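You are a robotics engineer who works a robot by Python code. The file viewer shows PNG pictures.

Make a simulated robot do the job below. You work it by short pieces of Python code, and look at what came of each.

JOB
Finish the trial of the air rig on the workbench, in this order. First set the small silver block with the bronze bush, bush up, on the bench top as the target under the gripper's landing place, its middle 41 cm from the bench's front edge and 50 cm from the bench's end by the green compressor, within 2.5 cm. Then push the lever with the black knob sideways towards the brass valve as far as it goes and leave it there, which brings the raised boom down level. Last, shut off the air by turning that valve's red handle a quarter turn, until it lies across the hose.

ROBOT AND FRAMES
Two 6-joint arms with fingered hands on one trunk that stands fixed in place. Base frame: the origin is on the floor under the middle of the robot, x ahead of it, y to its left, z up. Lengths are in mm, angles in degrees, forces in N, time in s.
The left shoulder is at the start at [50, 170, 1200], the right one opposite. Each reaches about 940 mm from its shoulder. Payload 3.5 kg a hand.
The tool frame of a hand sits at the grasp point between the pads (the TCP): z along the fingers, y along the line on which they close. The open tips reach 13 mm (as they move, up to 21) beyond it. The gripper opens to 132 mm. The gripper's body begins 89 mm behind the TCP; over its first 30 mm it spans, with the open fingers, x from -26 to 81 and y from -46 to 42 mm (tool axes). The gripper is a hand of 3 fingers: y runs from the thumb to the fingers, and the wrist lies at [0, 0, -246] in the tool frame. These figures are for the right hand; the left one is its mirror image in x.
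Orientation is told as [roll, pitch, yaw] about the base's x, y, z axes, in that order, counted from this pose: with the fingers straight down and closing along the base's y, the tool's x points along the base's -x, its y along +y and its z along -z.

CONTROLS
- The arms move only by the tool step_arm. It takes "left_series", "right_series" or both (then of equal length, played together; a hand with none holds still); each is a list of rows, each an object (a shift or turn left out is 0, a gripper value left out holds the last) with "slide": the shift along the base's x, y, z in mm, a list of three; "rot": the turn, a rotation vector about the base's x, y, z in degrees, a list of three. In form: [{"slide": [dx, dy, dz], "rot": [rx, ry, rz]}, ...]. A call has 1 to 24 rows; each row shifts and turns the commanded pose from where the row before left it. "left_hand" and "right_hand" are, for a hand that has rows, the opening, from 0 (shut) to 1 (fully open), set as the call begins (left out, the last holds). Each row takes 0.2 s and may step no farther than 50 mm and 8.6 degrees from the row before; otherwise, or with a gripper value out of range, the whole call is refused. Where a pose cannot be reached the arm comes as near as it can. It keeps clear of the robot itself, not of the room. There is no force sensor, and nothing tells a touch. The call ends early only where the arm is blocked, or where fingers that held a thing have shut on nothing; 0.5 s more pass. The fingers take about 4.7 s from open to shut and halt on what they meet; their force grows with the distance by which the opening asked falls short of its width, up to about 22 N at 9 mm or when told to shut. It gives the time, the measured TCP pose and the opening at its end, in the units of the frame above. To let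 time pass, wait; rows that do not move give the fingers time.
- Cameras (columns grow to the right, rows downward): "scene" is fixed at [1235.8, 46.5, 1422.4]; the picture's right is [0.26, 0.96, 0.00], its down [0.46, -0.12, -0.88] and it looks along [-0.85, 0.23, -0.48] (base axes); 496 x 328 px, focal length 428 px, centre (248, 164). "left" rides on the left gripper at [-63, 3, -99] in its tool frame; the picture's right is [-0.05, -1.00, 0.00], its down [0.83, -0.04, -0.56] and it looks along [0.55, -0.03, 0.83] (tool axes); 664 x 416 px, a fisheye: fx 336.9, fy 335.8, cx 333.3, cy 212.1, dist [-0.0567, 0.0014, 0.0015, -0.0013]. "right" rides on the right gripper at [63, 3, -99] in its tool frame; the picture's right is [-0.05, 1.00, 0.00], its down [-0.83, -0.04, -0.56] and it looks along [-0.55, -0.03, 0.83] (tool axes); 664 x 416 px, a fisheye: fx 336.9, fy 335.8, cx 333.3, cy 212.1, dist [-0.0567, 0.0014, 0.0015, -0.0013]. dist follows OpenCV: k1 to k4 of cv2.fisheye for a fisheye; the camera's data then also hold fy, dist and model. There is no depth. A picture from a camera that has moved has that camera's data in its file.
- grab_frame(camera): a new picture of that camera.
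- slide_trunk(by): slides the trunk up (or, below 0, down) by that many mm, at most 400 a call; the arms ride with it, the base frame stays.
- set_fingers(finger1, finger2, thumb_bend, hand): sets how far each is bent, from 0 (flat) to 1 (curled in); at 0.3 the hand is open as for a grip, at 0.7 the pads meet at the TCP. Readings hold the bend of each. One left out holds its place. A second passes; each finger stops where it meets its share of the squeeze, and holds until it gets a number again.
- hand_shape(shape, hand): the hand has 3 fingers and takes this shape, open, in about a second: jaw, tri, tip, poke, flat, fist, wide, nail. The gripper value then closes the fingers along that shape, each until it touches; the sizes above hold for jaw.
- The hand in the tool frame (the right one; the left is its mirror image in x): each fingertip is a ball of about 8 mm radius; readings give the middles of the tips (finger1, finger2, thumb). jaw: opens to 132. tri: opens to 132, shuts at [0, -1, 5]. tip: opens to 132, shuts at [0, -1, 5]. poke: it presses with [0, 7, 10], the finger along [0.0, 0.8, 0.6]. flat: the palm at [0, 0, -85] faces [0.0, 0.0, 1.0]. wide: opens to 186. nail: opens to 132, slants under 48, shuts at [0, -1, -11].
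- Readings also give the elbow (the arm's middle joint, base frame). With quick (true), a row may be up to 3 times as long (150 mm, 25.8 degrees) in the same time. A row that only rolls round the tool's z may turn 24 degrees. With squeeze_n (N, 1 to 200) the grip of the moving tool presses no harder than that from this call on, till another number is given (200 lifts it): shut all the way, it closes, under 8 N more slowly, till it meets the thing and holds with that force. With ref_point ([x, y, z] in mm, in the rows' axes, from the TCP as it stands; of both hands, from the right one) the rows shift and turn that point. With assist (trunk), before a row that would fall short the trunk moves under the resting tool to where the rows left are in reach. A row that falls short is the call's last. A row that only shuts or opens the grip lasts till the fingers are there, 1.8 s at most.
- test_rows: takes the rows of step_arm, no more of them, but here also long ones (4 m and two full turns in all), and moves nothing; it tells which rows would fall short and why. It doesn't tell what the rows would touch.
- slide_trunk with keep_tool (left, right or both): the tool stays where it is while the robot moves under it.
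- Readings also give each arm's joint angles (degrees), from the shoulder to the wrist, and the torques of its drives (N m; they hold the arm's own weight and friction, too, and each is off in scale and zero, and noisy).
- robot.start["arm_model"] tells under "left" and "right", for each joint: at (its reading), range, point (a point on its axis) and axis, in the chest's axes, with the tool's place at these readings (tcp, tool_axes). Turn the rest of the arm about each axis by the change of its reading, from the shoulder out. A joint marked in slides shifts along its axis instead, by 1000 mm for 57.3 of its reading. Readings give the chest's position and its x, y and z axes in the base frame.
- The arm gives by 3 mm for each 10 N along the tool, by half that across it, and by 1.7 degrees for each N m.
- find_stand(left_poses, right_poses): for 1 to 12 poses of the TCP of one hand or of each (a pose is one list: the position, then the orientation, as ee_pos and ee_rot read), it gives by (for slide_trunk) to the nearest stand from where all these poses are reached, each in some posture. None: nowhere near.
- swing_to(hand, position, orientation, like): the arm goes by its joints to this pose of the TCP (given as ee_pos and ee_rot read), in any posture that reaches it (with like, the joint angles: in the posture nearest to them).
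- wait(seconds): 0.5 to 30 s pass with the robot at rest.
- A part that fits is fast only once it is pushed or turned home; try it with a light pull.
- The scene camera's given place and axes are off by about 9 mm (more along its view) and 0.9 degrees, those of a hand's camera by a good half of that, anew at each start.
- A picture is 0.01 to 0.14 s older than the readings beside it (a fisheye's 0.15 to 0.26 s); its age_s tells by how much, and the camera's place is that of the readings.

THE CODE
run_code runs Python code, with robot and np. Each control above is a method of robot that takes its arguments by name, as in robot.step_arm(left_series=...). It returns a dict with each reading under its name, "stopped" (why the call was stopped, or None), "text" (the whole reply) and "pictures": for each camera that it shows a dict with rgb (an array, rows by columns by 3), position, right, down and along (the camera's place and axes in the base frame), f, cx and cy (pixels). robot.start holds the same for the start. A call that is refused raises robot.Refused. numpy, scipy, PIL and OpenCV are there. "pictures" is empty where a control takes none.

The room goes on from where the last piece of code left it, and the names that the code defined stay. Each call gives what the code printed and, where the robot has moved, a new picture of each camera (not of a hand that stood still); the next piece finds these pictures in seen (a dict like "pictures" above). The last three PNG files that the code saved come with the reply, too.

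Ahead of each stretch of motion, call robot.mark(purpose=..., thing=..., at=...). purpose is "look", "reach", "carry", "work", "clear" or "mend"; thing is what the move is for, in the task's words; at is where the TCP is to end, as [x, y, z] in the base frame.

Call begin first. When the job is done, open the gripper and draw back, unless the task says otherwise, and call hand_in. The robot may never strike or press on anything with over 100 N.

Request:
begin()

```text
The code runs in /workdir/runs/start0.
time_s: 0.0
left_ee_pos: [296.9, 649.5, 1137.8]
left_ee_rot: [0.0, 0.1, 0.0]
left_grip_width: 131.9
left_shape: jaw
left_bend: [0.3, 0.3, 0.3]
left_fingertips: [[-11.9, 73.9, 5.1], [12.0, 74.1, 5.1], [-1.2, -75.0, 3.6]]
left_joint angles: [62.7, 108.9, 0.0, 8.6, 0.0, -108.9, 27.3]
left_joint torques: [-0.02, 12.97, -0.23, 6.72, -0.05, -0.02, 0.1]
left_elbow: [253.6, 566.7, 1352.5]
right_ee_pos: [599.9, -91.0, 1135.1]
right_ee_rot: [0.1, 0.0, 0.1]
right_grip_width: 131.9
right_shape: jaw
right_bend: [0.3, 0.3, 0.3]
right_fingertips: [[11.9, 74.6, 5.3], [-12.0, 74.0, 5.1], [-0.4, -74.7, 4.1]]
right_joint angles: [-8.2, 108.1, 0.0, 9.4, 0.0, -108.1, -81.8]
right_joint torques: [0.11, 12.62, 1.49, 6.05, 0.12, -0.1, 0.05]
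right_elbow: [505.2, -104.1, 1351.5]
trunk travel left (down, up): [-685.0, 25.0]
chest position: [0.4, 0.9, 1199.1]
chest axes: [[1.0, 0.0, 0.0001], [0.0, 1.0, -0.0006], [-0.0001, 0.0006, 1.0]]
at 0 s; pictures: scene, right, left
```

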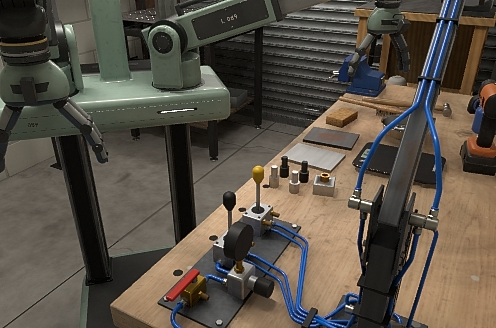

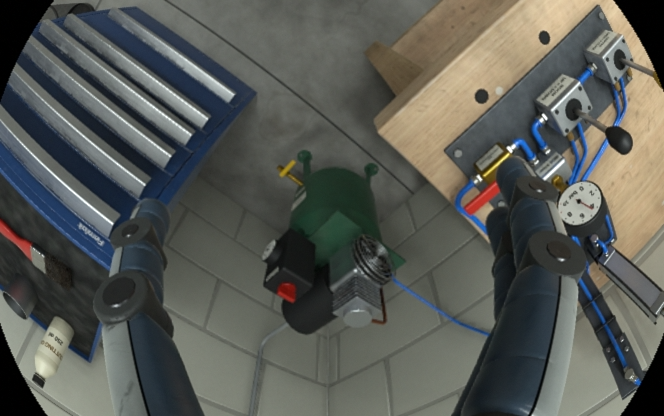

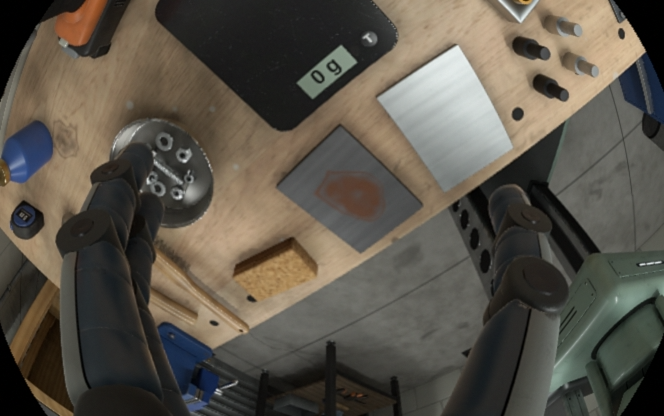

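```python
import numpy as np, cv2, json
from PIL import Image
S=robot.start
print(S.keys())
for k,p in S['pictures'].items():
    print(k,{a:(b if a!='rgb' else b.shape) for a,b in p.items()})
print(S['arm_model'])
for k,p in S['pictures'].items():
    im=Image.fromarray(p['rgb']); im=im.resize((im.width*3,im.height*3),Image.LANCZOS) if k=='scene' else im.resize((int(im.width*2.5),int(im.height*2.5)),Image.LANCZOS)
    im.save(f'{k}0.png')
```

```text
dict_keys(['stopped', 'text', 'time_s', 'left_ee_pos', 'left_ee_rot', 'left_grip_width', 'left_shape', 'left_bend', 'left_fingertips', 'left_joint angles', 'left_joint torques', 'left_elbow', 'right_ee_pos', 'right_ee_rot', 'right_grip_width', 'right_shape', 'right_bend', 'right_fingertips', 'right_joint angles', 'right_joint torques', 'right_elbow', 'trunk travel left (down, up)', 'chest position', 'chest axes', 'pictures', 'arm_model'])
scene {'position': array([1235.8,   46.5, 1422.4]), 'right': array([0.2628, 0.9649, 0.    ]), 'down': array([ 0.459 , -0.125 , -0.8796]), 'along': array([-0.8487,  0.2311, -0.4758]), 'f': 428.2, 'cx': 248.0, 'cy': 164.0, 'age_s': 0.084, 'rgb': (328, 496, 3)}
right {'position': array([ 536.5,  -87.5, 1233.9]), 'right': array([ 0.0515,  0.9987, -0.0011]), 'down': array([ 0.8294, -0.0421,  0.557 ]), 'along': array([ 0.5562, -0.0296, -0.8305]), 'f': 336.9, 'cx': 333.3, 'cy': 212.1, 'fy': 335.8, 'dist': array([-0.0567,  0.0014,  0.0015, -0.0013]), 'model': 'fisheye', 'age_s': 0.192, 'rgb': (416, 664, 3)}
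left {'position': array([ 362. ,  652.5, 1235.7]), 'right': array([ 0.0519, -0.9986,  0.0025]), 'down': array([-0.8297, -0.0417,  0.5566]), 'along': array([-0.5558, -0.0309, -0.8308]), 'f': 336.9, 'cx': 333.3, 'cy': 212.1, 'fy': 335.8, 'dist': array([-0.0567,  0.0014,  0.0015, -0.0013]), 'model': 'fisheye', 'age_s': 0.184, 'rgb': (416, 664, 3)}
{'left': {'at': [62.68, 108.9, 0.01, 8.6, 0.0, -108.9, 27.32], 'range': [[-107.0, 107.0], [38.0, 138.0], [0.0, 0.0], [0.0, 16.0], [-164.0, 164.0], [-115.0, 115.0], [-172.0, 172.0]], 'point': [[50.1, 169.3, -129.2], [50.1, 169.2, 0.8], [180.3, 421.3, 98.2], [254.2, 564.3, 153.4], [254.2, 564.3, 153.4], [297.6, 648.4, 185.8], [297.6, 648.4, 120.8]], 'axis': [[0.0001, -0.0006, 1.0], [0.8885, -0.4589, -0.0004], [0.0, 0.0, 0.0], [0.4342, 0.8404, 0.3245], [-0.4342, -0.8404, -0.3245], [0.8885, -0.4589, -0.0004], [0.0001, -0.0007, 1.0]], 'slides': [False, False, False, True, False, False, False], 'tcp': [297.6, 648.5, -60.5], 'tool_axes': [[-1.0, -0.0001, 0.0001], [-0.0001, 1.0, 0.0007], [-0.0001, 0.0007, -1.0]]}, 'right': {'at': [-8.19, 108.12, 0.0, 9.39, -0.01, -108.11, -81.83], 'range': [[-107.0, 107.0], [38.0, 138.0], [0.0, 0.0], [0.0, 16.0], [-164.0, 164.0], [-115.0, 115.0], [-172.0, 172.0]], 'point': [[50.1, -170.7, -129.4], [50.1, -170.8, 0.6], [332.3, -130.2, 93.9], [505.3, -105.4, 151.0], [505.3, -105.4, 151.0], [599.3, -91.9, 182.1], [599.3, -91.8, 117.1]], 'axis': [[-0.0001, 0.0006, -1.0], [0.1424, -0.9898, -0.0007], [0.0, 0.0, 0.0], [0.9408, 0.1352, 0.311], [0.9408, 0.1352, 0.311], [0.1424, -0.9898, -0.0005], [0.0001, 0.0005, -1.0]], 'slides': [False, False, False, True, False, False, False], 'tcp': [599.3, -91.7, -64.2], 'tool_axes': [[-1.0, -0.0002, -0.0001], [-0.0002, 1.0, 0.0005], [0.0001, 0.0005, -1.0]]}}
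at 0 s; pictures: scene0.png, right0.png, left0.png
```

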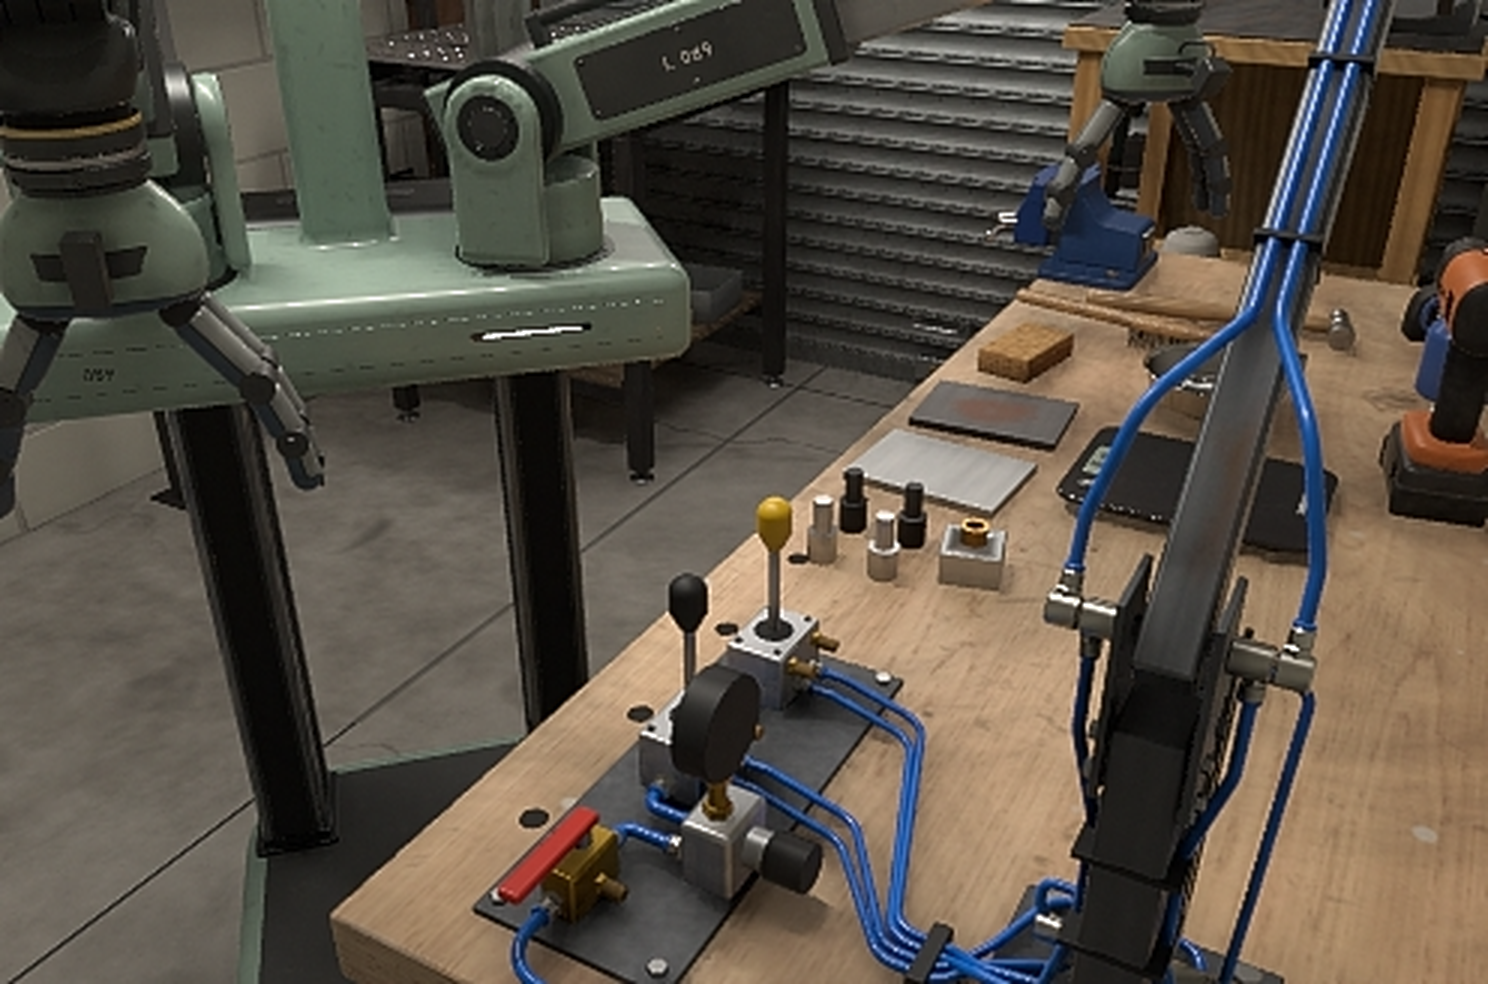

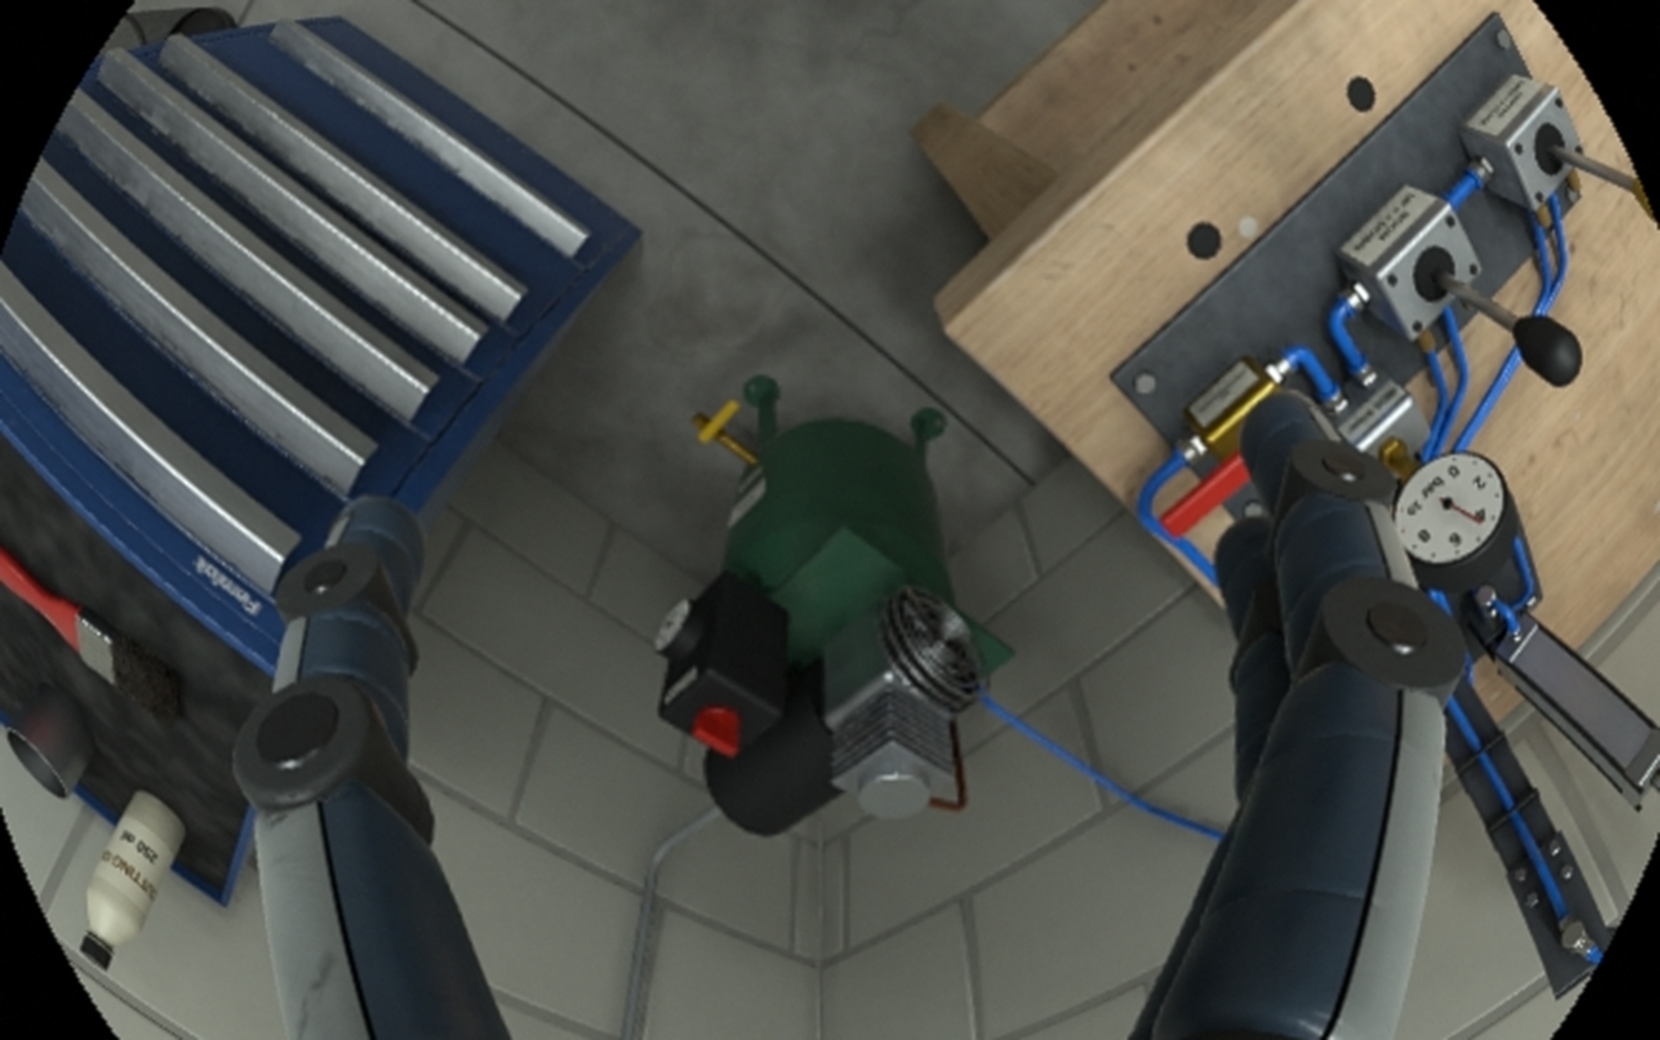

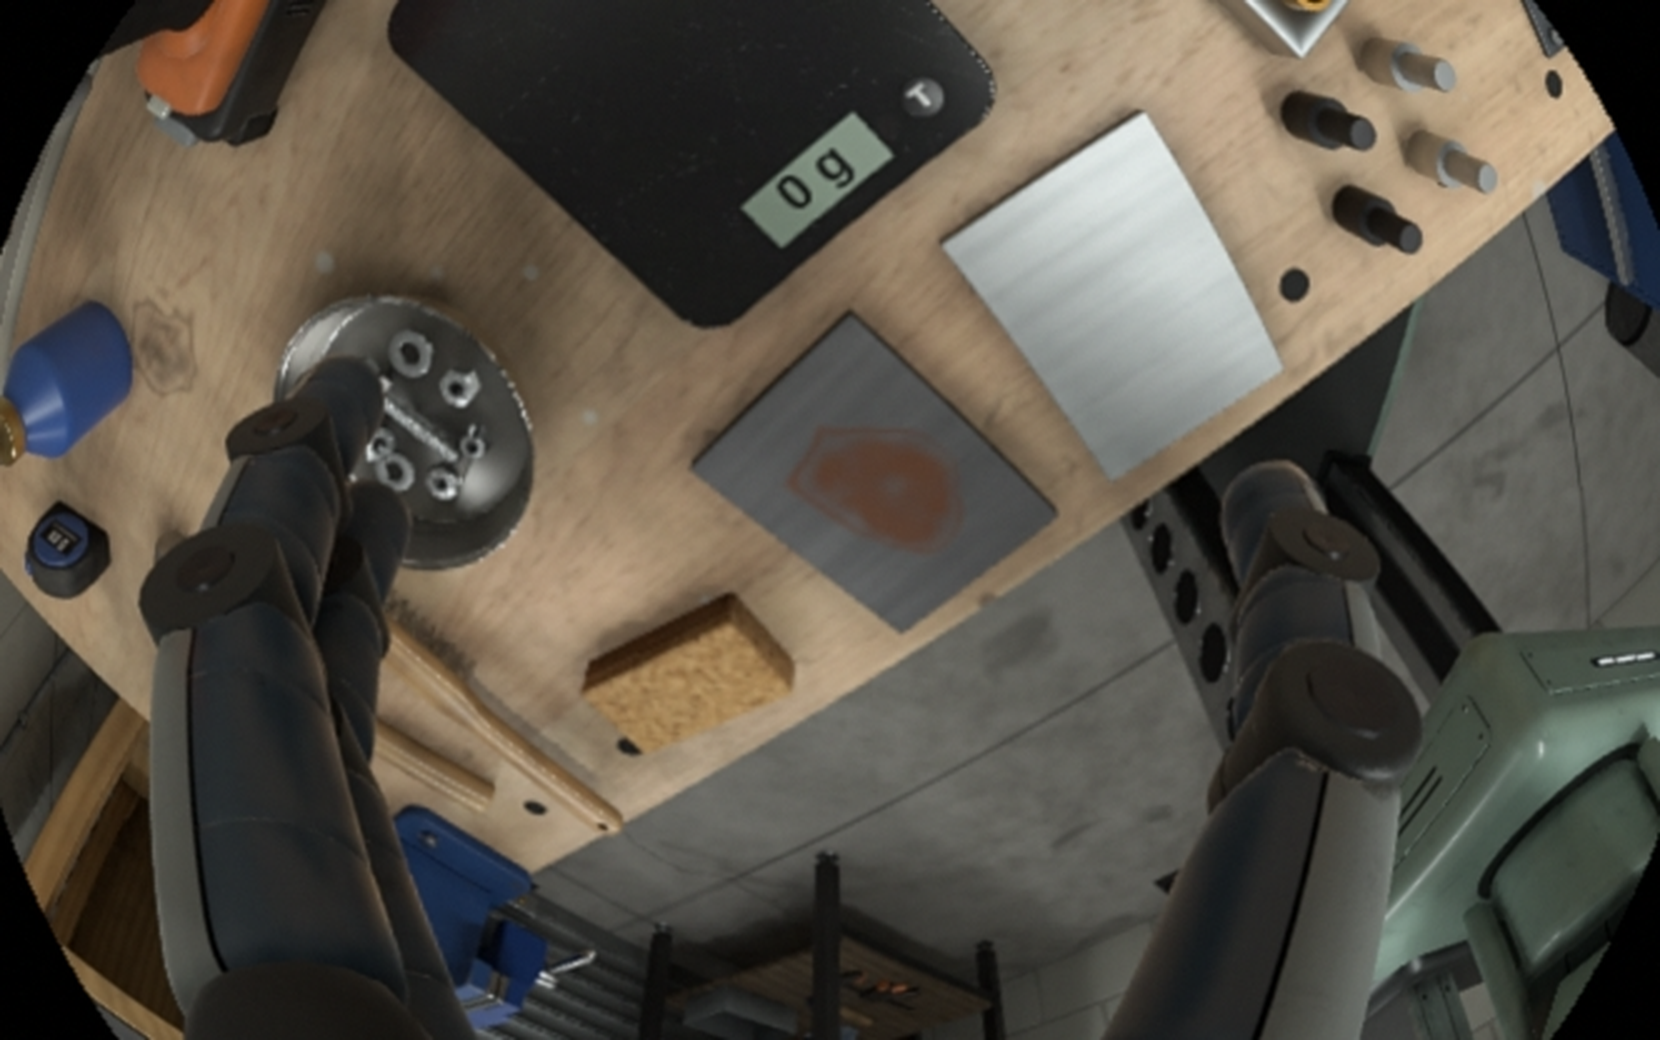

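```python
def ray(p,u,v):
    if p.get('model')=='fisheye':
        K=np.array([[p['f'],0,p['cx']],[0,p['fy'],p['cy']],[0,0,1]])
        xd=(u-p['cx'])/p['f']; yd=(v-p['cy'])/p['fy']; td=np.hypot(xd,yd); t=td; k=p['dist']
        for _ in range(30):
            f=t*(1+k[0]*t**2+k[1]*t**4+k[2]*t**6+k[3]*t**8)-td
            df=1+3*k[0]*t**2+5*k[1]*t**4+7*k[2]*t**6+9*k[3]*t**8
            t-=f/df
        s=np.sin(t)/max(td,1e-9); d=np.array([xd*s,yd*s,np.cos(t)])
    else:
        d=np.array([(u-p['cx'])/p['f'],(v-p['cy'])/p['f'],1.]); d/=np.linalg.norm(d)
    w=d[0]*np.array(p['right'])+d[1]*np.array(p['down'])+d[2]*np.array(p['along'])
    return np.array(p['position'],float),w/np.linalg.norm(w)
def proj(p,X):
    X=np.atleast_2d(X).astype(float)-p['position']
    c=np.stack([X@p['right'],X@p['down'],X@p['along']],-1)
    if p.get('model')=='fisheye':
        r=np.hypot(c[...,0],c[...,1]); t=np.arctan2(r,c[...,2]); k=p['dist']
        td=t*(1+k[0]*t**2+k[1]*t**4+k[2]*t**6+k[3]*t**8)
        return np.stack([p['cx']+p['f']*td*c[...,0]/np.maximum(r,1e-9),p['cy']+p['fy']*td*c[...,1]/np.maximum(r,1e-9)],-1)
    return np.stack([p['cx']+p['f']*c[...,0]/c[...,2],p['cy']+p['f']*c[...,1]/c[...,2]],-1)
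def tri(*rs):
    A=np.zeros((3,3));b=np.zeros(3)
    for o,d in rs:
        M=np.eye(3)-np.outer(d,d);A+=M;b+=M@o
    X=np.linalg.solve(A,b)
    return X,[round(float(np.linalg.norm(np.cross(X-o,d))),1) for o,d in rs]
def onz(r,z):
    o,d=r; return o+d*(z-o[2])/d[2]
P0=S['pictures']
def sc(u,v): return ray(P0['scene'],(u+.5)/3-.5,(v+.5)/3-.5)
def rc(u,v): return ray(P0['right'],(u+.5)/2.5-.5,(v+.5)/2.5-.5)
def lc(u,v): return ray(P0['left'],(u+.5)/2.5-.5,(v+.5)/2.5-.5)
np.set_printoptions(precision=1,suppress=True)
for n,rs in dict(corner=[sc(331,915),rc(943,328)],h1=[sc(534,818),rc(1204,241)],h2=[sc(640,713),rc(1361,94)],
  h3=[sc(726,629),lc(1553,84)],
  sp1=[sc(896,430),lc(1113,480)],sp2=[sc(1036,463),lc(943,243)],sp3=[sc(997,511),lc(1143,113)],
  rp1=[sc(942,380),lc(903,632)],rp2=[sc(1079,402),lc(692,466)],rp3=[sc(1055,443),lc(850,312)],rp4=[sc(909,416),lc(1056,512)],
  knob=[sc(688,600),rc(1548,350)],bolt=[sc(497,895),rc(1145,383)],pc=[sc(474,909),rc(1112,376)],hend=[sc(508,895),rc(1170,526)],
  pin=[sc(823,499),lc(1484,178)],pin2=[sc(884,516),lc(1442,76)],yb=[sc(774,628),rc(1548,150)]).items():
    print(n,*tri(*rs))
def crop(p,box,s,name):
    im=Image.fromarray(p['rgb']).crop(box); im=im.resize((int(im.width*s),int(im.height*s)),Image.BICUBIC); im.save(name)
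crop(P0['scene'],(260,145,350,205),14,'a.png')
crop(P0['scene'],(150,155,320,328),7,'b.png')
crop(P0['right'],(430,0,664,260),5,'c.png')
```

```text
corner [670.2 -42.8 869.3] [1.9, 1.9]
h1 [624.1  79.7 872.3] [1.0, 1.0]
h2 [537.4 164.1 872.1] [3.0, 3.0]
h3 [452.7 242.6 871. ] [2.9, 2.9]
sp1 [157.7 495.  868.7] [1.6, 1.6]
sp2 [272.2 595.8 871.8] [3.7, 3.7]
sp3 [348.7 515.7 875.1] [0.4, 0.4]
rp1 [ 43.1 594.6 862.6] [0.0, 0.0]
rp2 [147.8 709.1 866.5] [4.9, 4.9]
rp3 [235.5 634.8 870.3] [3.9, 3.9]
rp4 [133.3 520.6 868.1] [1.0, 1.0]
knob [ 614.9  182.8 1010.8] [3.4, 3.4]
bolt [693.6  51.3 884. ] [0.8, 0.8]
pc [693.3  37.3 876.2] [0.1, 0.1]
hend [743.7  55.7 932. ] [0.1, 0.1]
pin [370.2 346.7 923.5] [1.4, 1.4]
pin2 [410.3 384.7 923.2] [0.6, 0.6]
yb [535.8 259.5 925.1] [3.5, 3.5]
at 0 s; pictures: a.png, b.png, c.png
```

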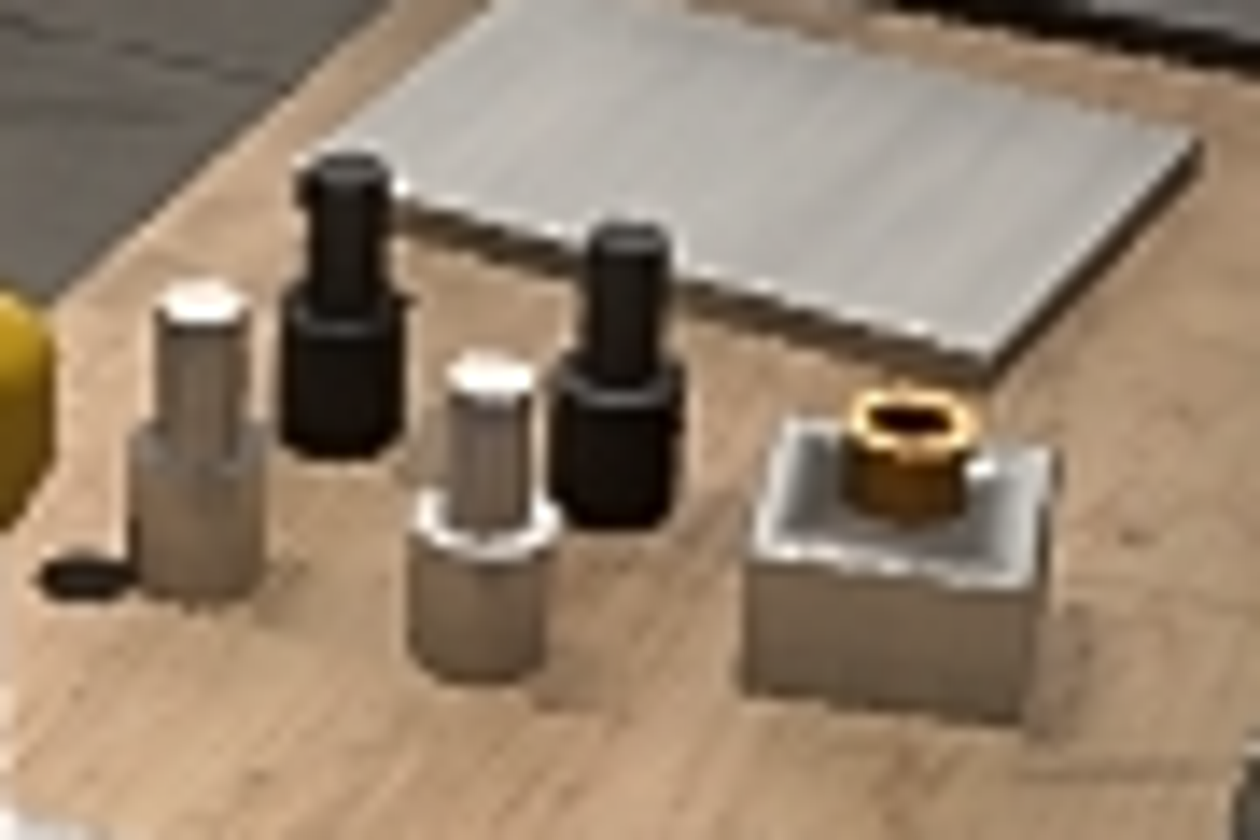

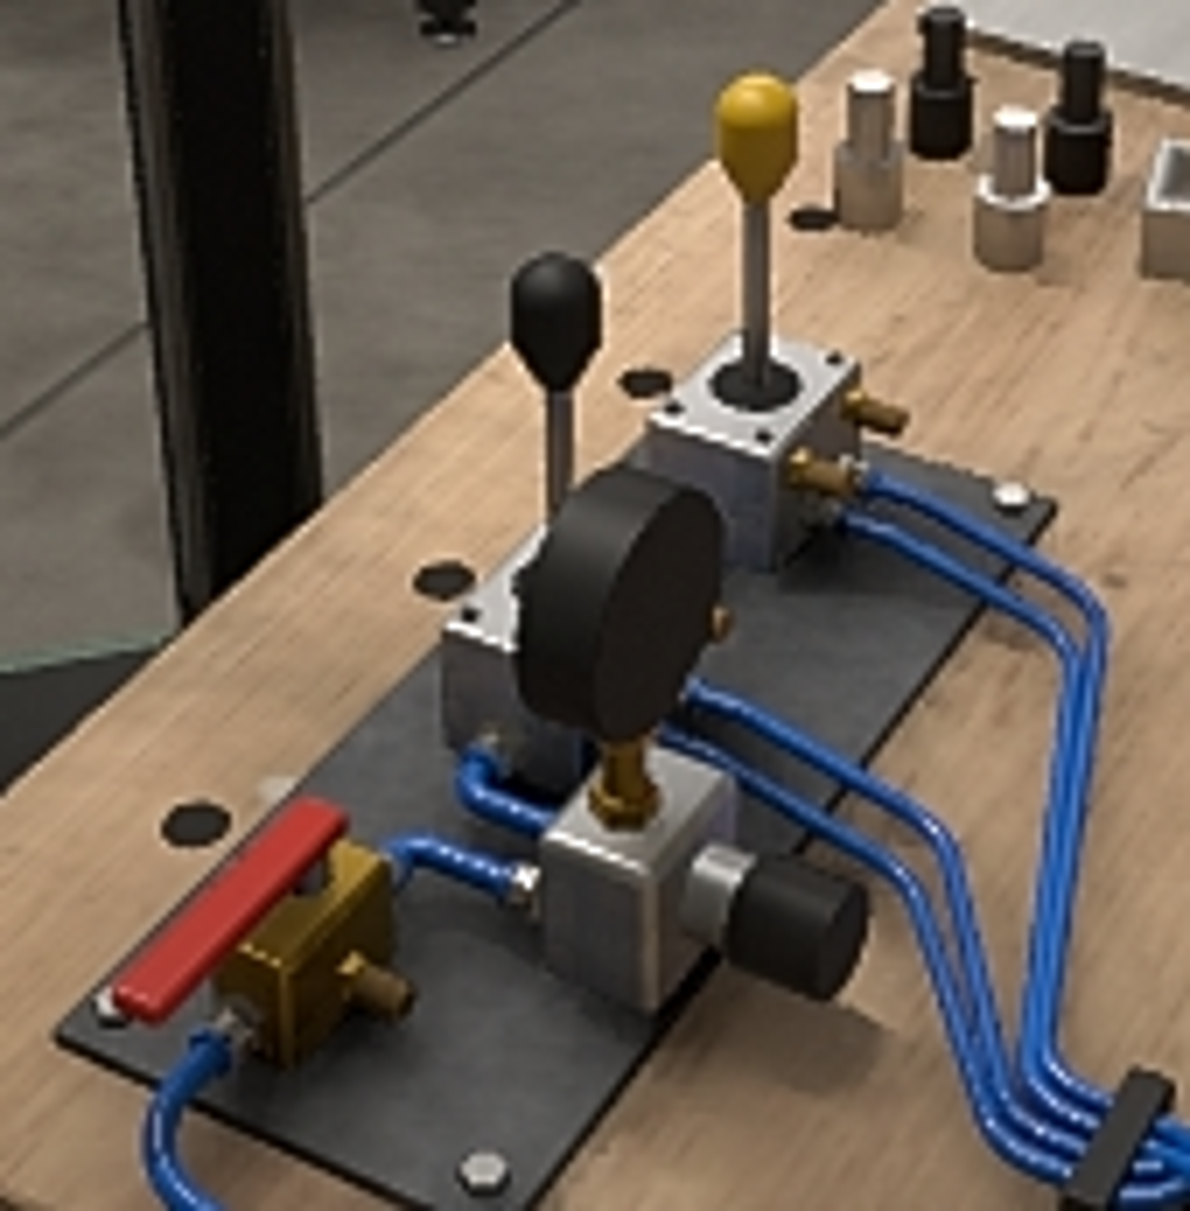

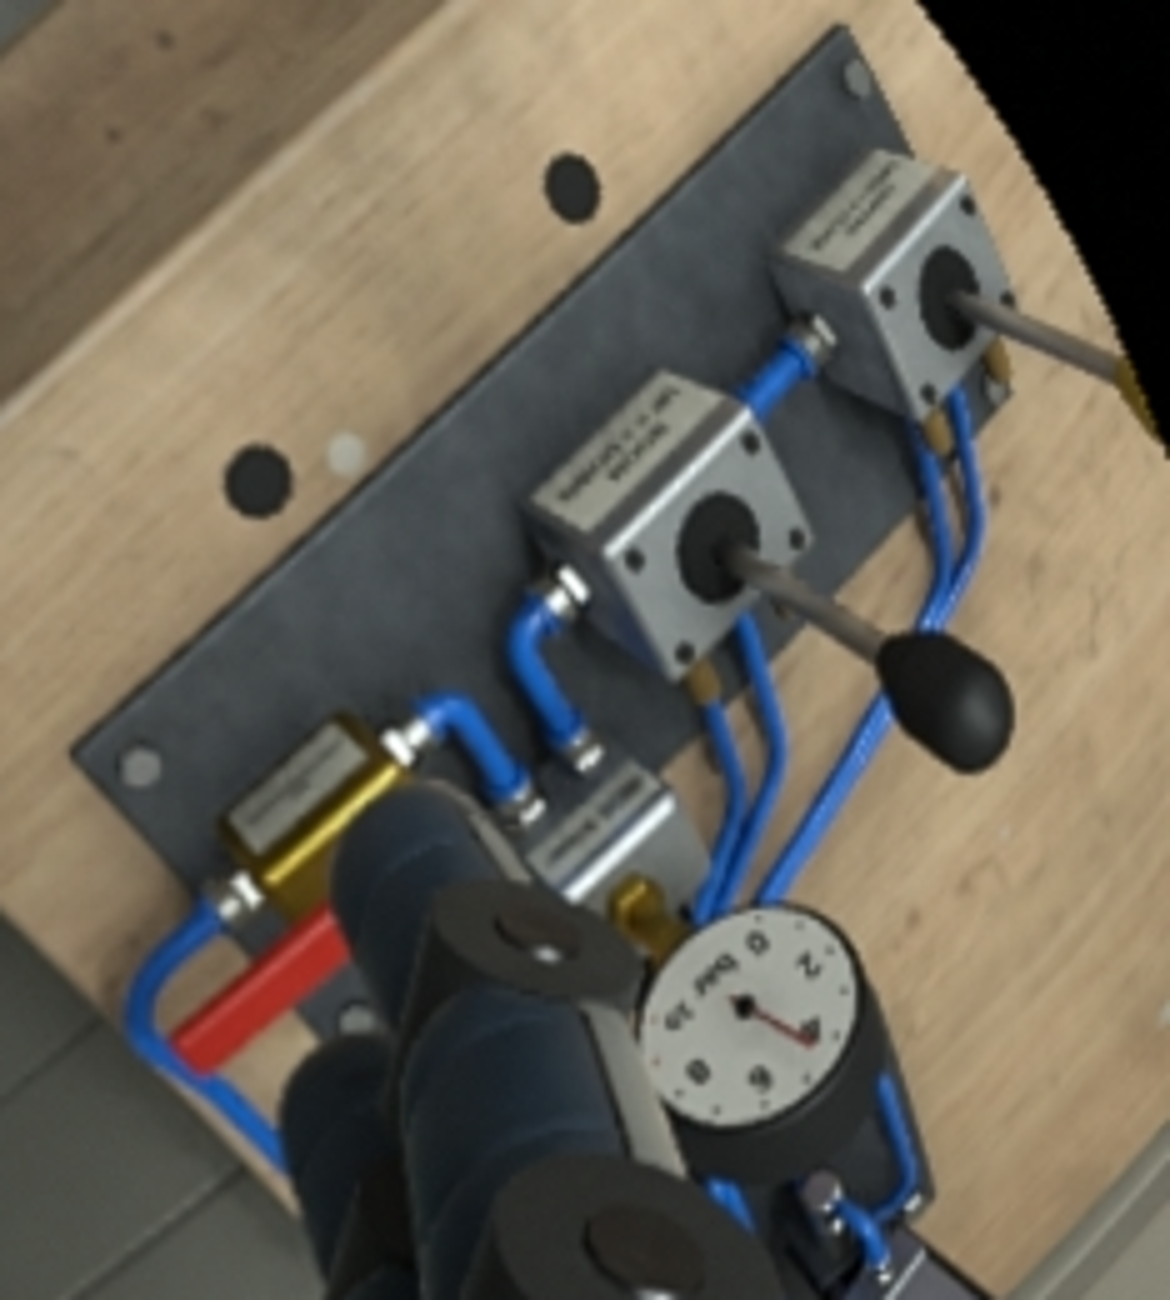

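```python
ZB=870.
for n,r in dict(s1=sc(331,915),s2=sc(585,688),s3=sc(757,535),s4=sc(920,387),s5=sc(1018,300),r0=rc(943,328),r1=rc(1060,207),r2=rc(1280,10),re1=rc(1090,478),re2=rc(1215,600),
   l1=lc(1612,135),l2=lc(1425,298),l3=lc(1125,516),l4=lc(535,874)).items(): print(n,onz(r,ZB))
C0=np.array([670.,-43,ZB]); ang=np.radians(136.5)
def setframe(c,a):
    global C0,U,V,ang
    C0=np.array(c,float);ang=a;U=np.array([np.cos(a),np.sin(a),0]);V=np.array([np.sin(a),-np.cos(a),0])
setframe(C0,ang)
def B(u,v,h=0): return C0+u*U+v*V+np.array([0,0,h])
def toB(X): X=np.array(X)-C0; return np.array([X@U,X@V,X[2]])
def ortho(p,h,ur,vr,s,name=None,grid=50):
    us=np.arange(ur[1],ur[0],-1/s); vs=np.arange(vr[1],vr[0],-1/s)
    uu,vv=np.meshgrid(us,vs)
    X=C0+uu[...,None]*U+vv[...,None]*V+np.array([0,0,h])
    m=proj(p,X.reshape(-1,3)).reshape(uu.shape+(2,)).astype(np.float32)
    im=cv2.remap(p['rgb'],m[...,0],m[...,1],cv2.INTER_CUBIC)
    if grid:
        o=im.copy()
        for u in range(int(np.ceil(ur[0]/grid))*grid,int(ur[1]),grid):
            x=int(round((ur[1]-u)*s)); cv2.line(o,(x,0),(x,im.shape[0]),(0,255,255),1)
        for v in range(int(np.ceil(vr[0]/grid))*grid,int(vr[1]),grid):
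            y=int(round((vr[1]-v)*s)); cv2.line(o,(0,y),(im.shape[1],y),(0,255,255),1)
        im=cv2.addWeighted(im,.7,o,.3,0)
        for u in range(int(np.ceil(ur[0]/grid))*grid,int(ur[1]),grid):
            cv2.putText(im,str(u),(int((ur[1]-u)*s)+2,12),0,.42,(255,255,0),1)
        for v in range(int(np.ceil(vr[0]/grid))*grid,int(vr[1]),grid):
            cv2.putText(im,str(v),(2,int((vr[1]-v)*s)-2),0,.42,(255,255,0),1)
    if name: Image.fromarray(im).save(name)
    return im
ortho(P0['scene'],0,(-50,900),(-50,700),1.4,'a.png');ortho(P0['left'],0,(250,1200),(-50,700),1.4,'b.png');ortho(P0['right'],0,(-50,450),(-50,450),2,'c.png');
```

```text
s1 [670.5 -40.9 870. ]
s2 [499.9 129.9 870. ]
s3 [325.7 304.9 870. ]
s4 [ 70.3 557.3 870. ]
s5 [-149.5  777.8  870. ]
r0 [670.3 -44.7 870. ]
r1 [611.6   8.8 870. ]
r2 [502.2 118.8 870. ]
re1 [753.8  33.6 870. ]
re2 [842.2 126.9 870. ]
l1 [445.1 161.8 870. ]
l2 [289.2 320.5 870. ]
l3 [135.1 481.8 870. ]
l4 [-250.6  876.8  870. ]
at 0 s; pictures: a.png, b.png, c.png
```

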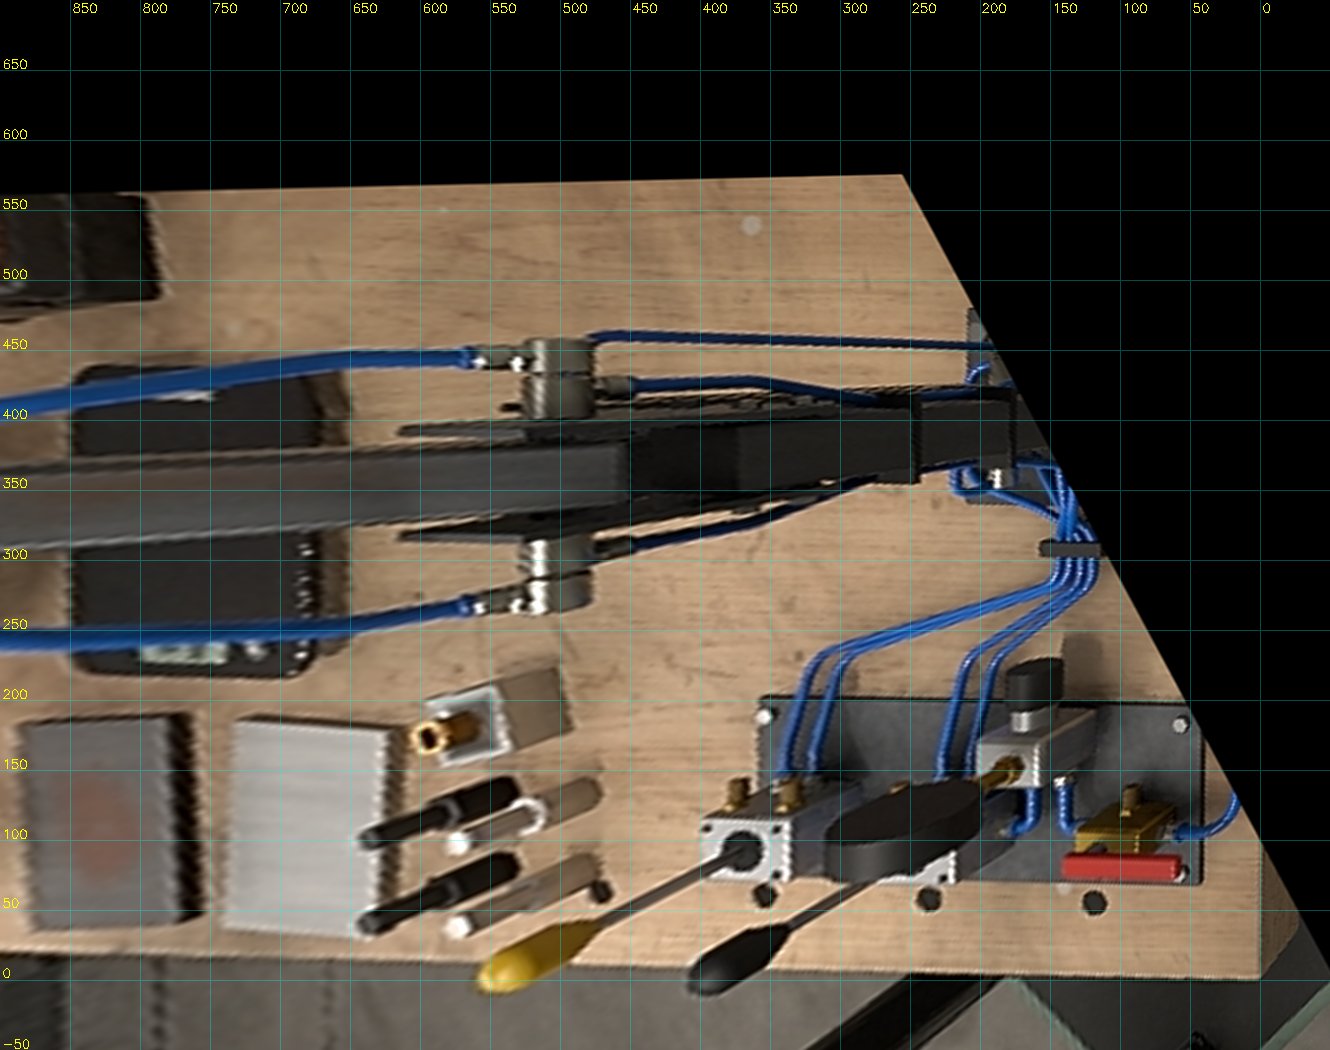

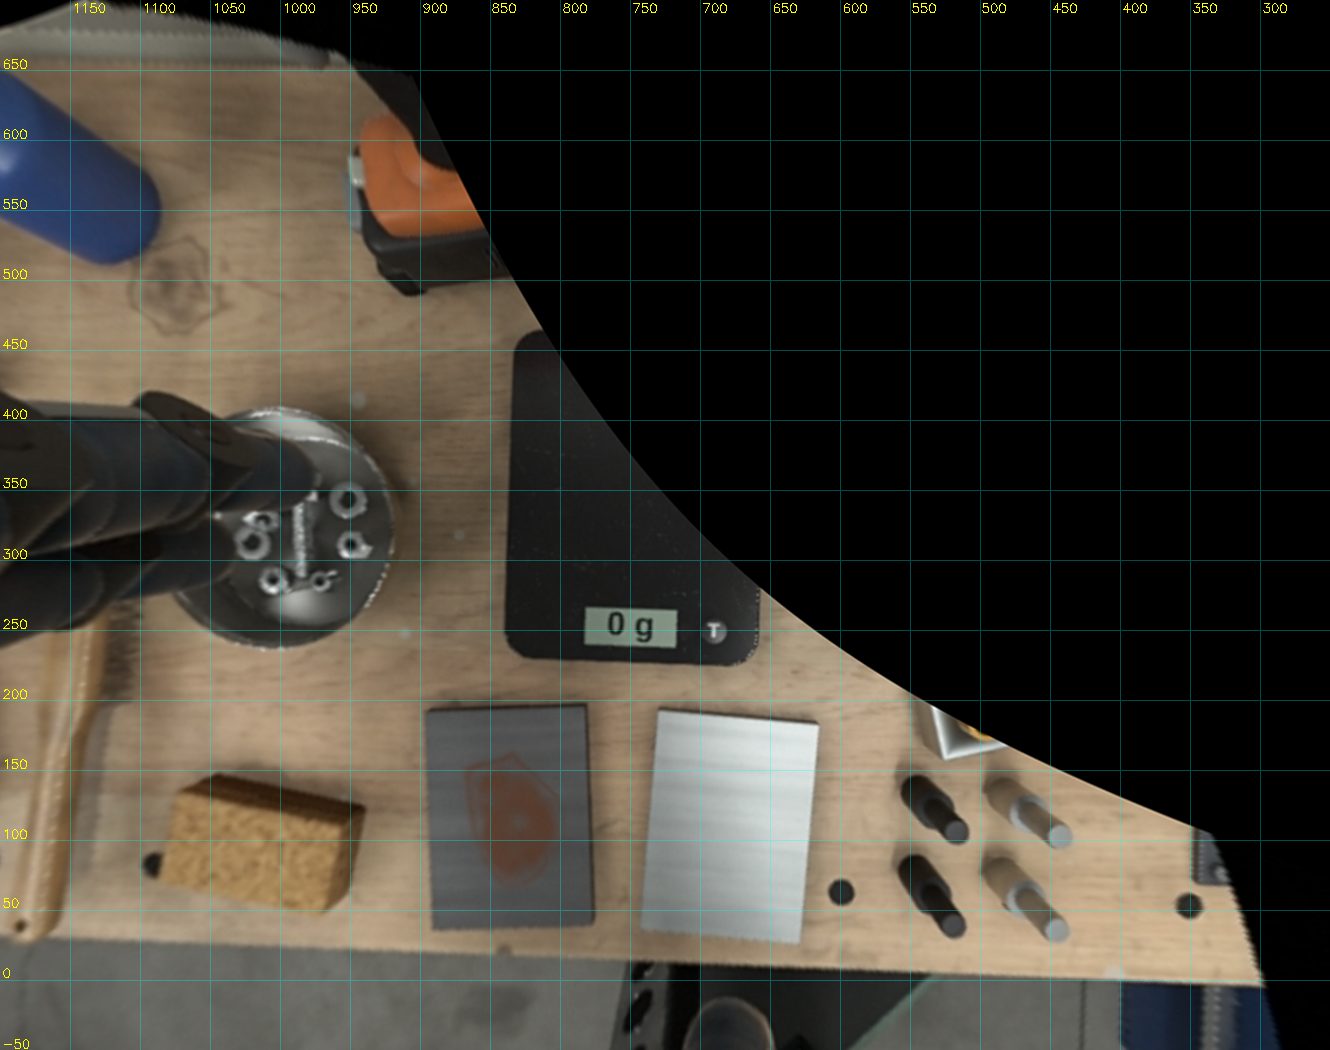

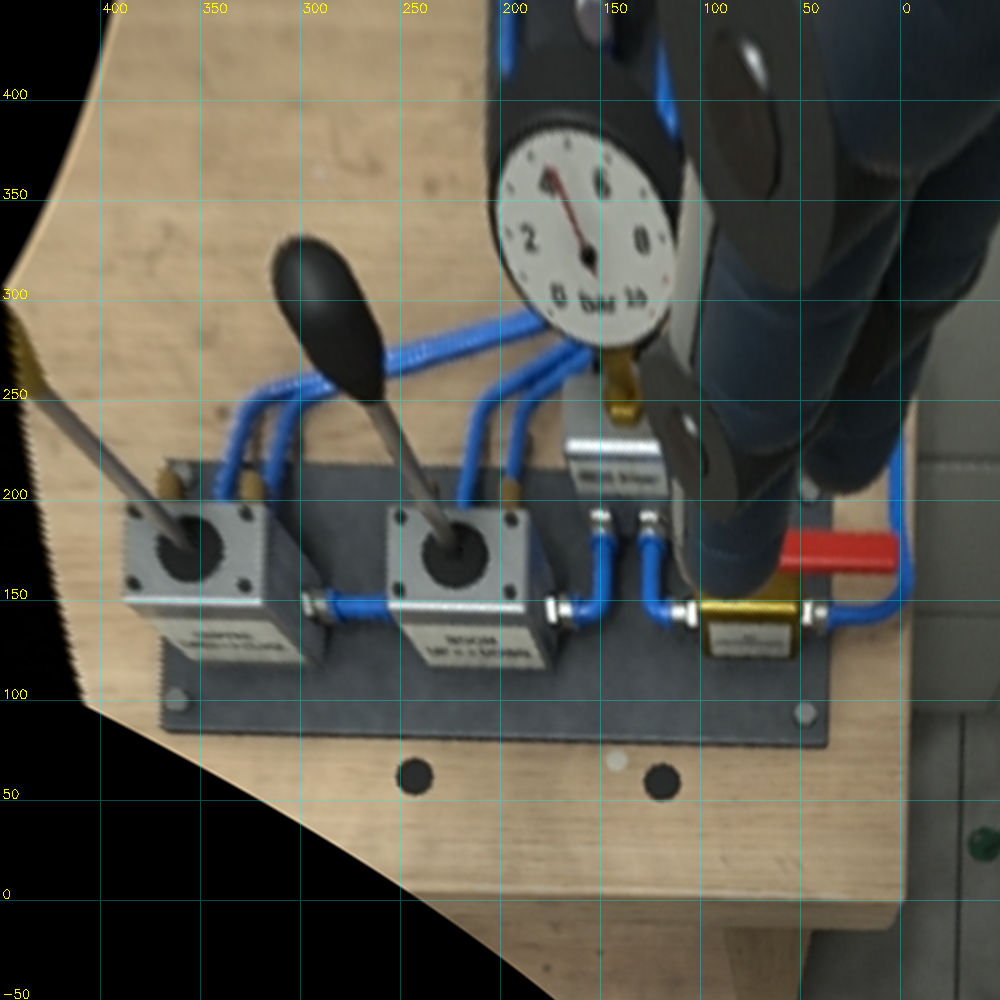

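```python
from scipy.optimize import least_squares
from scipy.spatial.transform import Rotation as Rot
def s3(u,v): return ((u+.5)/3-.5,(v+.5)/3-.5)
def s25(u,v): return ((u+.5)/2.5-.5,(v+.5)/2.5-.5)
def cp(u,v,x0,y0,s): return (x0+(u+.5)/s-.5,y0+(v+.5)/s-.5)
def dark(p,uv,r=7):
    g=p['rgb'].astype(float).mean(2); u,v=int(round(uv[0])),int(round(uv[1]))
    w=g[v-r:v+r+1,u-r:u+r+1]; bg=np.percentile(w,75); lo=w[r-1:r+2,r-1:r+2].min()
    m=(w<(bg+lo)/2).astype(np.uint8); n,l=cv2.connectedComponents(m); m=cv2.dilate((l==l[r,r]).astype(np.uint8),np.ones((3,3)))
    ww=np.clip((bg-w)/(bg-lo),0,1)*m; yy,xx=np.mgrid[-r:r+1,-r:r+1]
    return (u+(ww*xx).sum()/ww.sum(),v+(ww*yy).sum()/ww.sum())
views={'s0':('scene',P0['scene']),'r0':('right',P0['right']),'l0':('left',P0['left'])}
obs=[] # (point, view, uv)
def add(n,**k):
    for vw,uv in k.items(): obs.append((n,vw,np.array(uv,float)))
add('corner',s0=s3(331,915),r0=s25(943,328))
add('h1',s0=dark(P0['scene'],s3(534,818)),r0=dark(P0['right'],s25(1204,241),10))
add('h2',s0=s3(640,713),r0=dark(P0['right'],s25(1361,94),10))
add('h3',s0=s3(726,629),l0=dark(P0['left'],s25(1553,84)))
add('h4',s0=s3(798,558))
add('h5',l0=dark(P0['left'],s25(1294,285),10))
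add('sp1',s0=s3(896,430),l0=s25(1113,480));add('sp2',s0=s3(1036,463),l0=s25(943,243));add('sp3',s0=cp(990,362,260,145,14),l0=s25(1143,113))
add('rp1',s0=s3(942,380),l0=s25(903,632));add('rp2',s0=s3(1079,402),l0=s25(692,466));add('rp3',s0=s3(1055,443),l0=s25(850,312));add('rp4',s0=s3(909,416),l0=s25(1056,512))
add('bolt',s0=s3(497,895),r0=s25(1145,383));add('pc',s0=s3(474,909),r0=s25(1112,376))
add('bolt2',s0=cp(484,1168,150,155,7),r0=cp(357,1022,430,0,5));add('bolt3',s0=cp(1011,494,150,155,7),r0=cp(995,390,430,0,5))
add('pin',s0=cp(204,303,260,145,14),l0=s25(1484,178));add('pin2',s0=cp(492,374,260,145,14),l0=s25(1442,76))
add('pin3',s0=cp(348,170,260,145,14),l0=s25(1409,238));add('pin4',s0=cp(632,238,260,145,14),l0=s25(1361,134))
add('ys1',s0=cp(673,408,150,155,7),r0=cp(888,298,430,0,5));add('ys2',s0=cp(764,436,150,155,7),r0=cp(929,393,430,0,5));add('ys3',s0=cp(834,358,150,155,7),r0=cp(1008,300,430,0,5))
add('bs1',s0=cp(470,613,150,155,7),r0=cp(634,559,430,0,5))
add('blk',s0=cp(790,422,260,145,14),l0=s25(1303,55))
edges=[('f','s0',s3(585,688)),('f','s0',s3(757,535)),('f','s0',s3(920,387)),('f','r0',s25(1060,207)),('f','r0',s25(1280,10)),('e','r0',s25(1090,478)),('e','r0',s25(1215,600)),
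 ('f','l0',s25(1612,135)),('f','l0',s25(1425,298)),('f','l0',s25(1125,516)),('f','l0',s25(535,874))]
def corr(p,c):
    q=dict(p); A=np.stack([p['right'],p['down'],p['along']],1)
    A2=A@Rot.from_rotvec(np.radians(c[3:])).as_matrix()
    q['position']=p['position']+A@c[:3]; q['right'],q['down'],q['along']=A2.T; return q
CAL={k:np.zeros(6) for k in('scene','left','right')}
def bundle(verbose=True):
    global PT
    names=sorted({o[0] for o in obs}); X0=[]
    for n in names:
        rs=[ray(views[v][1],*uv) for m,v,uv in obs if m==n]
        X0.append(tri(*rs)[0] if len(rs)>1 else onz(rs[0],870))
    x0=np.r_[np.zeros(18),670,-43,870,135.2,120,58,120,np.ravel(X0)]
    def res(x):
        cal=dict(scene=x[:6],left=x[6:12],right=x[12:18]); c=x[18:21]; a=np.radians(x[21]); u=np.array([np.cos(a),np.sin(a),0]);v=np.array([np.sin(a),-np.cos(a),0])
        pt=dict(zip(names,x[25:].reshape(-1,3))); vs={k:corr(p,cal[cn]) for k,(cn,p) in views.items()}
        r=[(proj(vs[vw],pt[n])[0]-uv)/0.7 for n,vw,uv in obs]
        r+=[x[:6]/[5,5,8,.55,.55,.55],x[6:12]/[3,3,4,.3,.3,.3],x[12:18]/[3,3,4,.3,.3,.3],(pt['corner']-c)/1.5]
        for n in names:
            if n[0]=='h' and n[1:].isdigit(): r.append((pt[n]-(c+u*(x[22]+x[24]*(int(n[1:])-1))+v*x[23]))/0.5)
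            if n.startswith('z_'): r.append([(pt[n][2]-c[2])/0.5])
        for g in (['sp1','sp2','sp3'],['rp1','rp2','rp3','rp4'],['pin','pin2','pin3','pin4']):
            z=np.array([pt[n][2] for n in g]); r.append((z-z.mean())/0.7)
        r.append([(pt['sp1'][2]-c[2]-6)/2,(pt['rp1'][2]-c[2]-6)/2])
        for t,vw,uv in edges: r.append([((onz(ray(vs[vw],*uv),c[2])-c)@(v if t=='f' else u))/2])
        return np.concatenate(r)
    s=least_squares(res,x0); x=s.x
    CAL.update(scene=x[:6],left=x[6:12],right=x[12:18]); setframe(x[18:21],np.radians(x[21])); PT=dict(zip(names,x[25:].reshape(-1,3)))
    sd=np.sqrt(np.diag(np.linalg.pinv(s.jac.T@s.jac)))
    print('cost',s.cost,len(s.fun)-len(x),CAL,'bench',x[18:25],'sd',sd[18:25])
    for i,(n,vw,uv) in enumerate(obs):
        if np.hypot(*s.fun[2*i:2*i+2])>2: print('res',n,vw,s.fun[2*i:2*i+2]*.7)
    if verbose:
        for n in names: print(n,PT[n],toB(PT[n]))
bundle()
Sc=corr(P0['scene'],CAL['scene'])
for h in (25,28,30):
    cs=np.array([onz(ray(Sc,*cp(u,v,260,145,14)),C0[2]+h) for u,v in[(790,422),(1058,450),(1035,592),(748,556)]])
    print(h,cs.mean(0),[ (round(np.linalg.norm(d),1),round(np.degrees(np.arctan2(d[1],d[0])),1)) for d in np.roll(cs,-1,0)-cs],cs[2],cs[3])
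print([onz(ray(Sc,*cp(u,v,260,145,14)),C0[2]) for u,v in[(1022,722),(745,692)]])
print('target',B(500,410))
```

```text
cost 18.588511138180397 57 {'scene': array([  0.8,  -2.7, -13.7,   0.6,   0.2,   1. ]), 'left': array([ 2. , -0. ,  1.2,  0. ,  0.1, -0.3]), 'right': array([ 2. , -1.6,  0.6,  0.1, -0. ,  0.1])} bench [664.2 -44.8 879.7 134.6 119.   54.5 120.2] sd [3.2 3.  3.7 0.2 1.7 0.9 0.8]
blk [395.2 454.9 907.8] [544.8 159.2  28.1]
bolt [688.2  50.3 891.1] [50.9 83.9 11.4]
bolt2 [762.8 126.2 890. ] [ 52.6 190.3  10.3]
bolt3 [555.2 335.7 890. ] [347.6 189.4  10.3]
bs1 [616.4 156.  930.9] [176.6 106.9  51.2]
corner [664.5 -43.8 879.4] [ 0.6  1.  -0.3]
h1 [619.6  78.4 879.9] [119.1  54.8   0.2]
h2 [535.1 163.8 879.8] [239.2  54.5   0.1]
h3 [450.7 249.4 879.7] [359.4  54.5   0. ]
h4 [366.3 335.  879.7] [479.6  54.4   0. ]
h5 [282.  420.7 879.7] [599.8  54.5  -0. ]
pc [687.8  36.2 883.6] [41.1 73.7  3.9]
pin [370.  354.7 933.6] [491.   70.9  53.9]
pin2 [408.9 393.  933.7] [491.1 125.5  54. ]
pin3 [328.4 396.8 933.6] [550.3  70.8  53.9]
pin4 [367.2 435.6 933.6] [550.6 125.7  53.9]
rp1 [ 64.4 595.6 886.6] [877.1  22.3   6.9]
rp2 [162.5 707.  886.7] [887.6 170.4   7. ]
rp3 [243.6 636.5 886.7] [780.5 178.7   7. ]
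rp4 [146.3 525.7 886.7] [769.9  31.5   7. ]
sp1 [167.3 499.7 886.2] [736.6  28.3   6.5]
sp2 [278.  599.1 886.3] [729.8 176.9   6.6]
sp3 [349.2 518.4 886.1] [622.3 171.    6.4]
ys1 [539.  234.2 930.9] [286.6 106.7  51.2]
ys2 [559.7 255.7 930.4] [287.4 136.6  50.7]
ys3 [527.  288.1 930.7] [333.4 135.9  51. ]
25 [424.1 465.2 904.7] [(np.float64(47.2), np.float64(60.4)), (np.float64(50.3), np.float64(-30.5)), (np.float64(48.8), np.float64(-121.4)), (np.float64(48.8), np.float64(147.7))] [457.9 473.2 904.7] [432.5 431.5 904.7]
28 [428.8 462.8 907.7] [(np.float64(46.9), np.float64(60.4)), (np.float64(50.0), np.float64(-30.5)), (np.float64(48.5), np.float64(-121.4)), (np.float64(48.5), np.float64(147.7))] [462.4 470.7 907.7] [437.2 429.3 907.7]
30 [431.9 461.2 909.7] [(np.float64(46.8), np.float64(60.4)), (np.float64(49.8), np.float64(-30.5)), (np.float64(48.3), np.float64(-121.4)), (np.float64(48.3), np.float64(147.7))] [465.4 469.1 909.7] [440.2 427.9 909.7]
[array([459.4, 472.2, 879.7]), array([436.5, 430.8, 879.7])]
target [605.3 599.1 879.7]
at 0 s; pictures: none, as the robot has not moved
```

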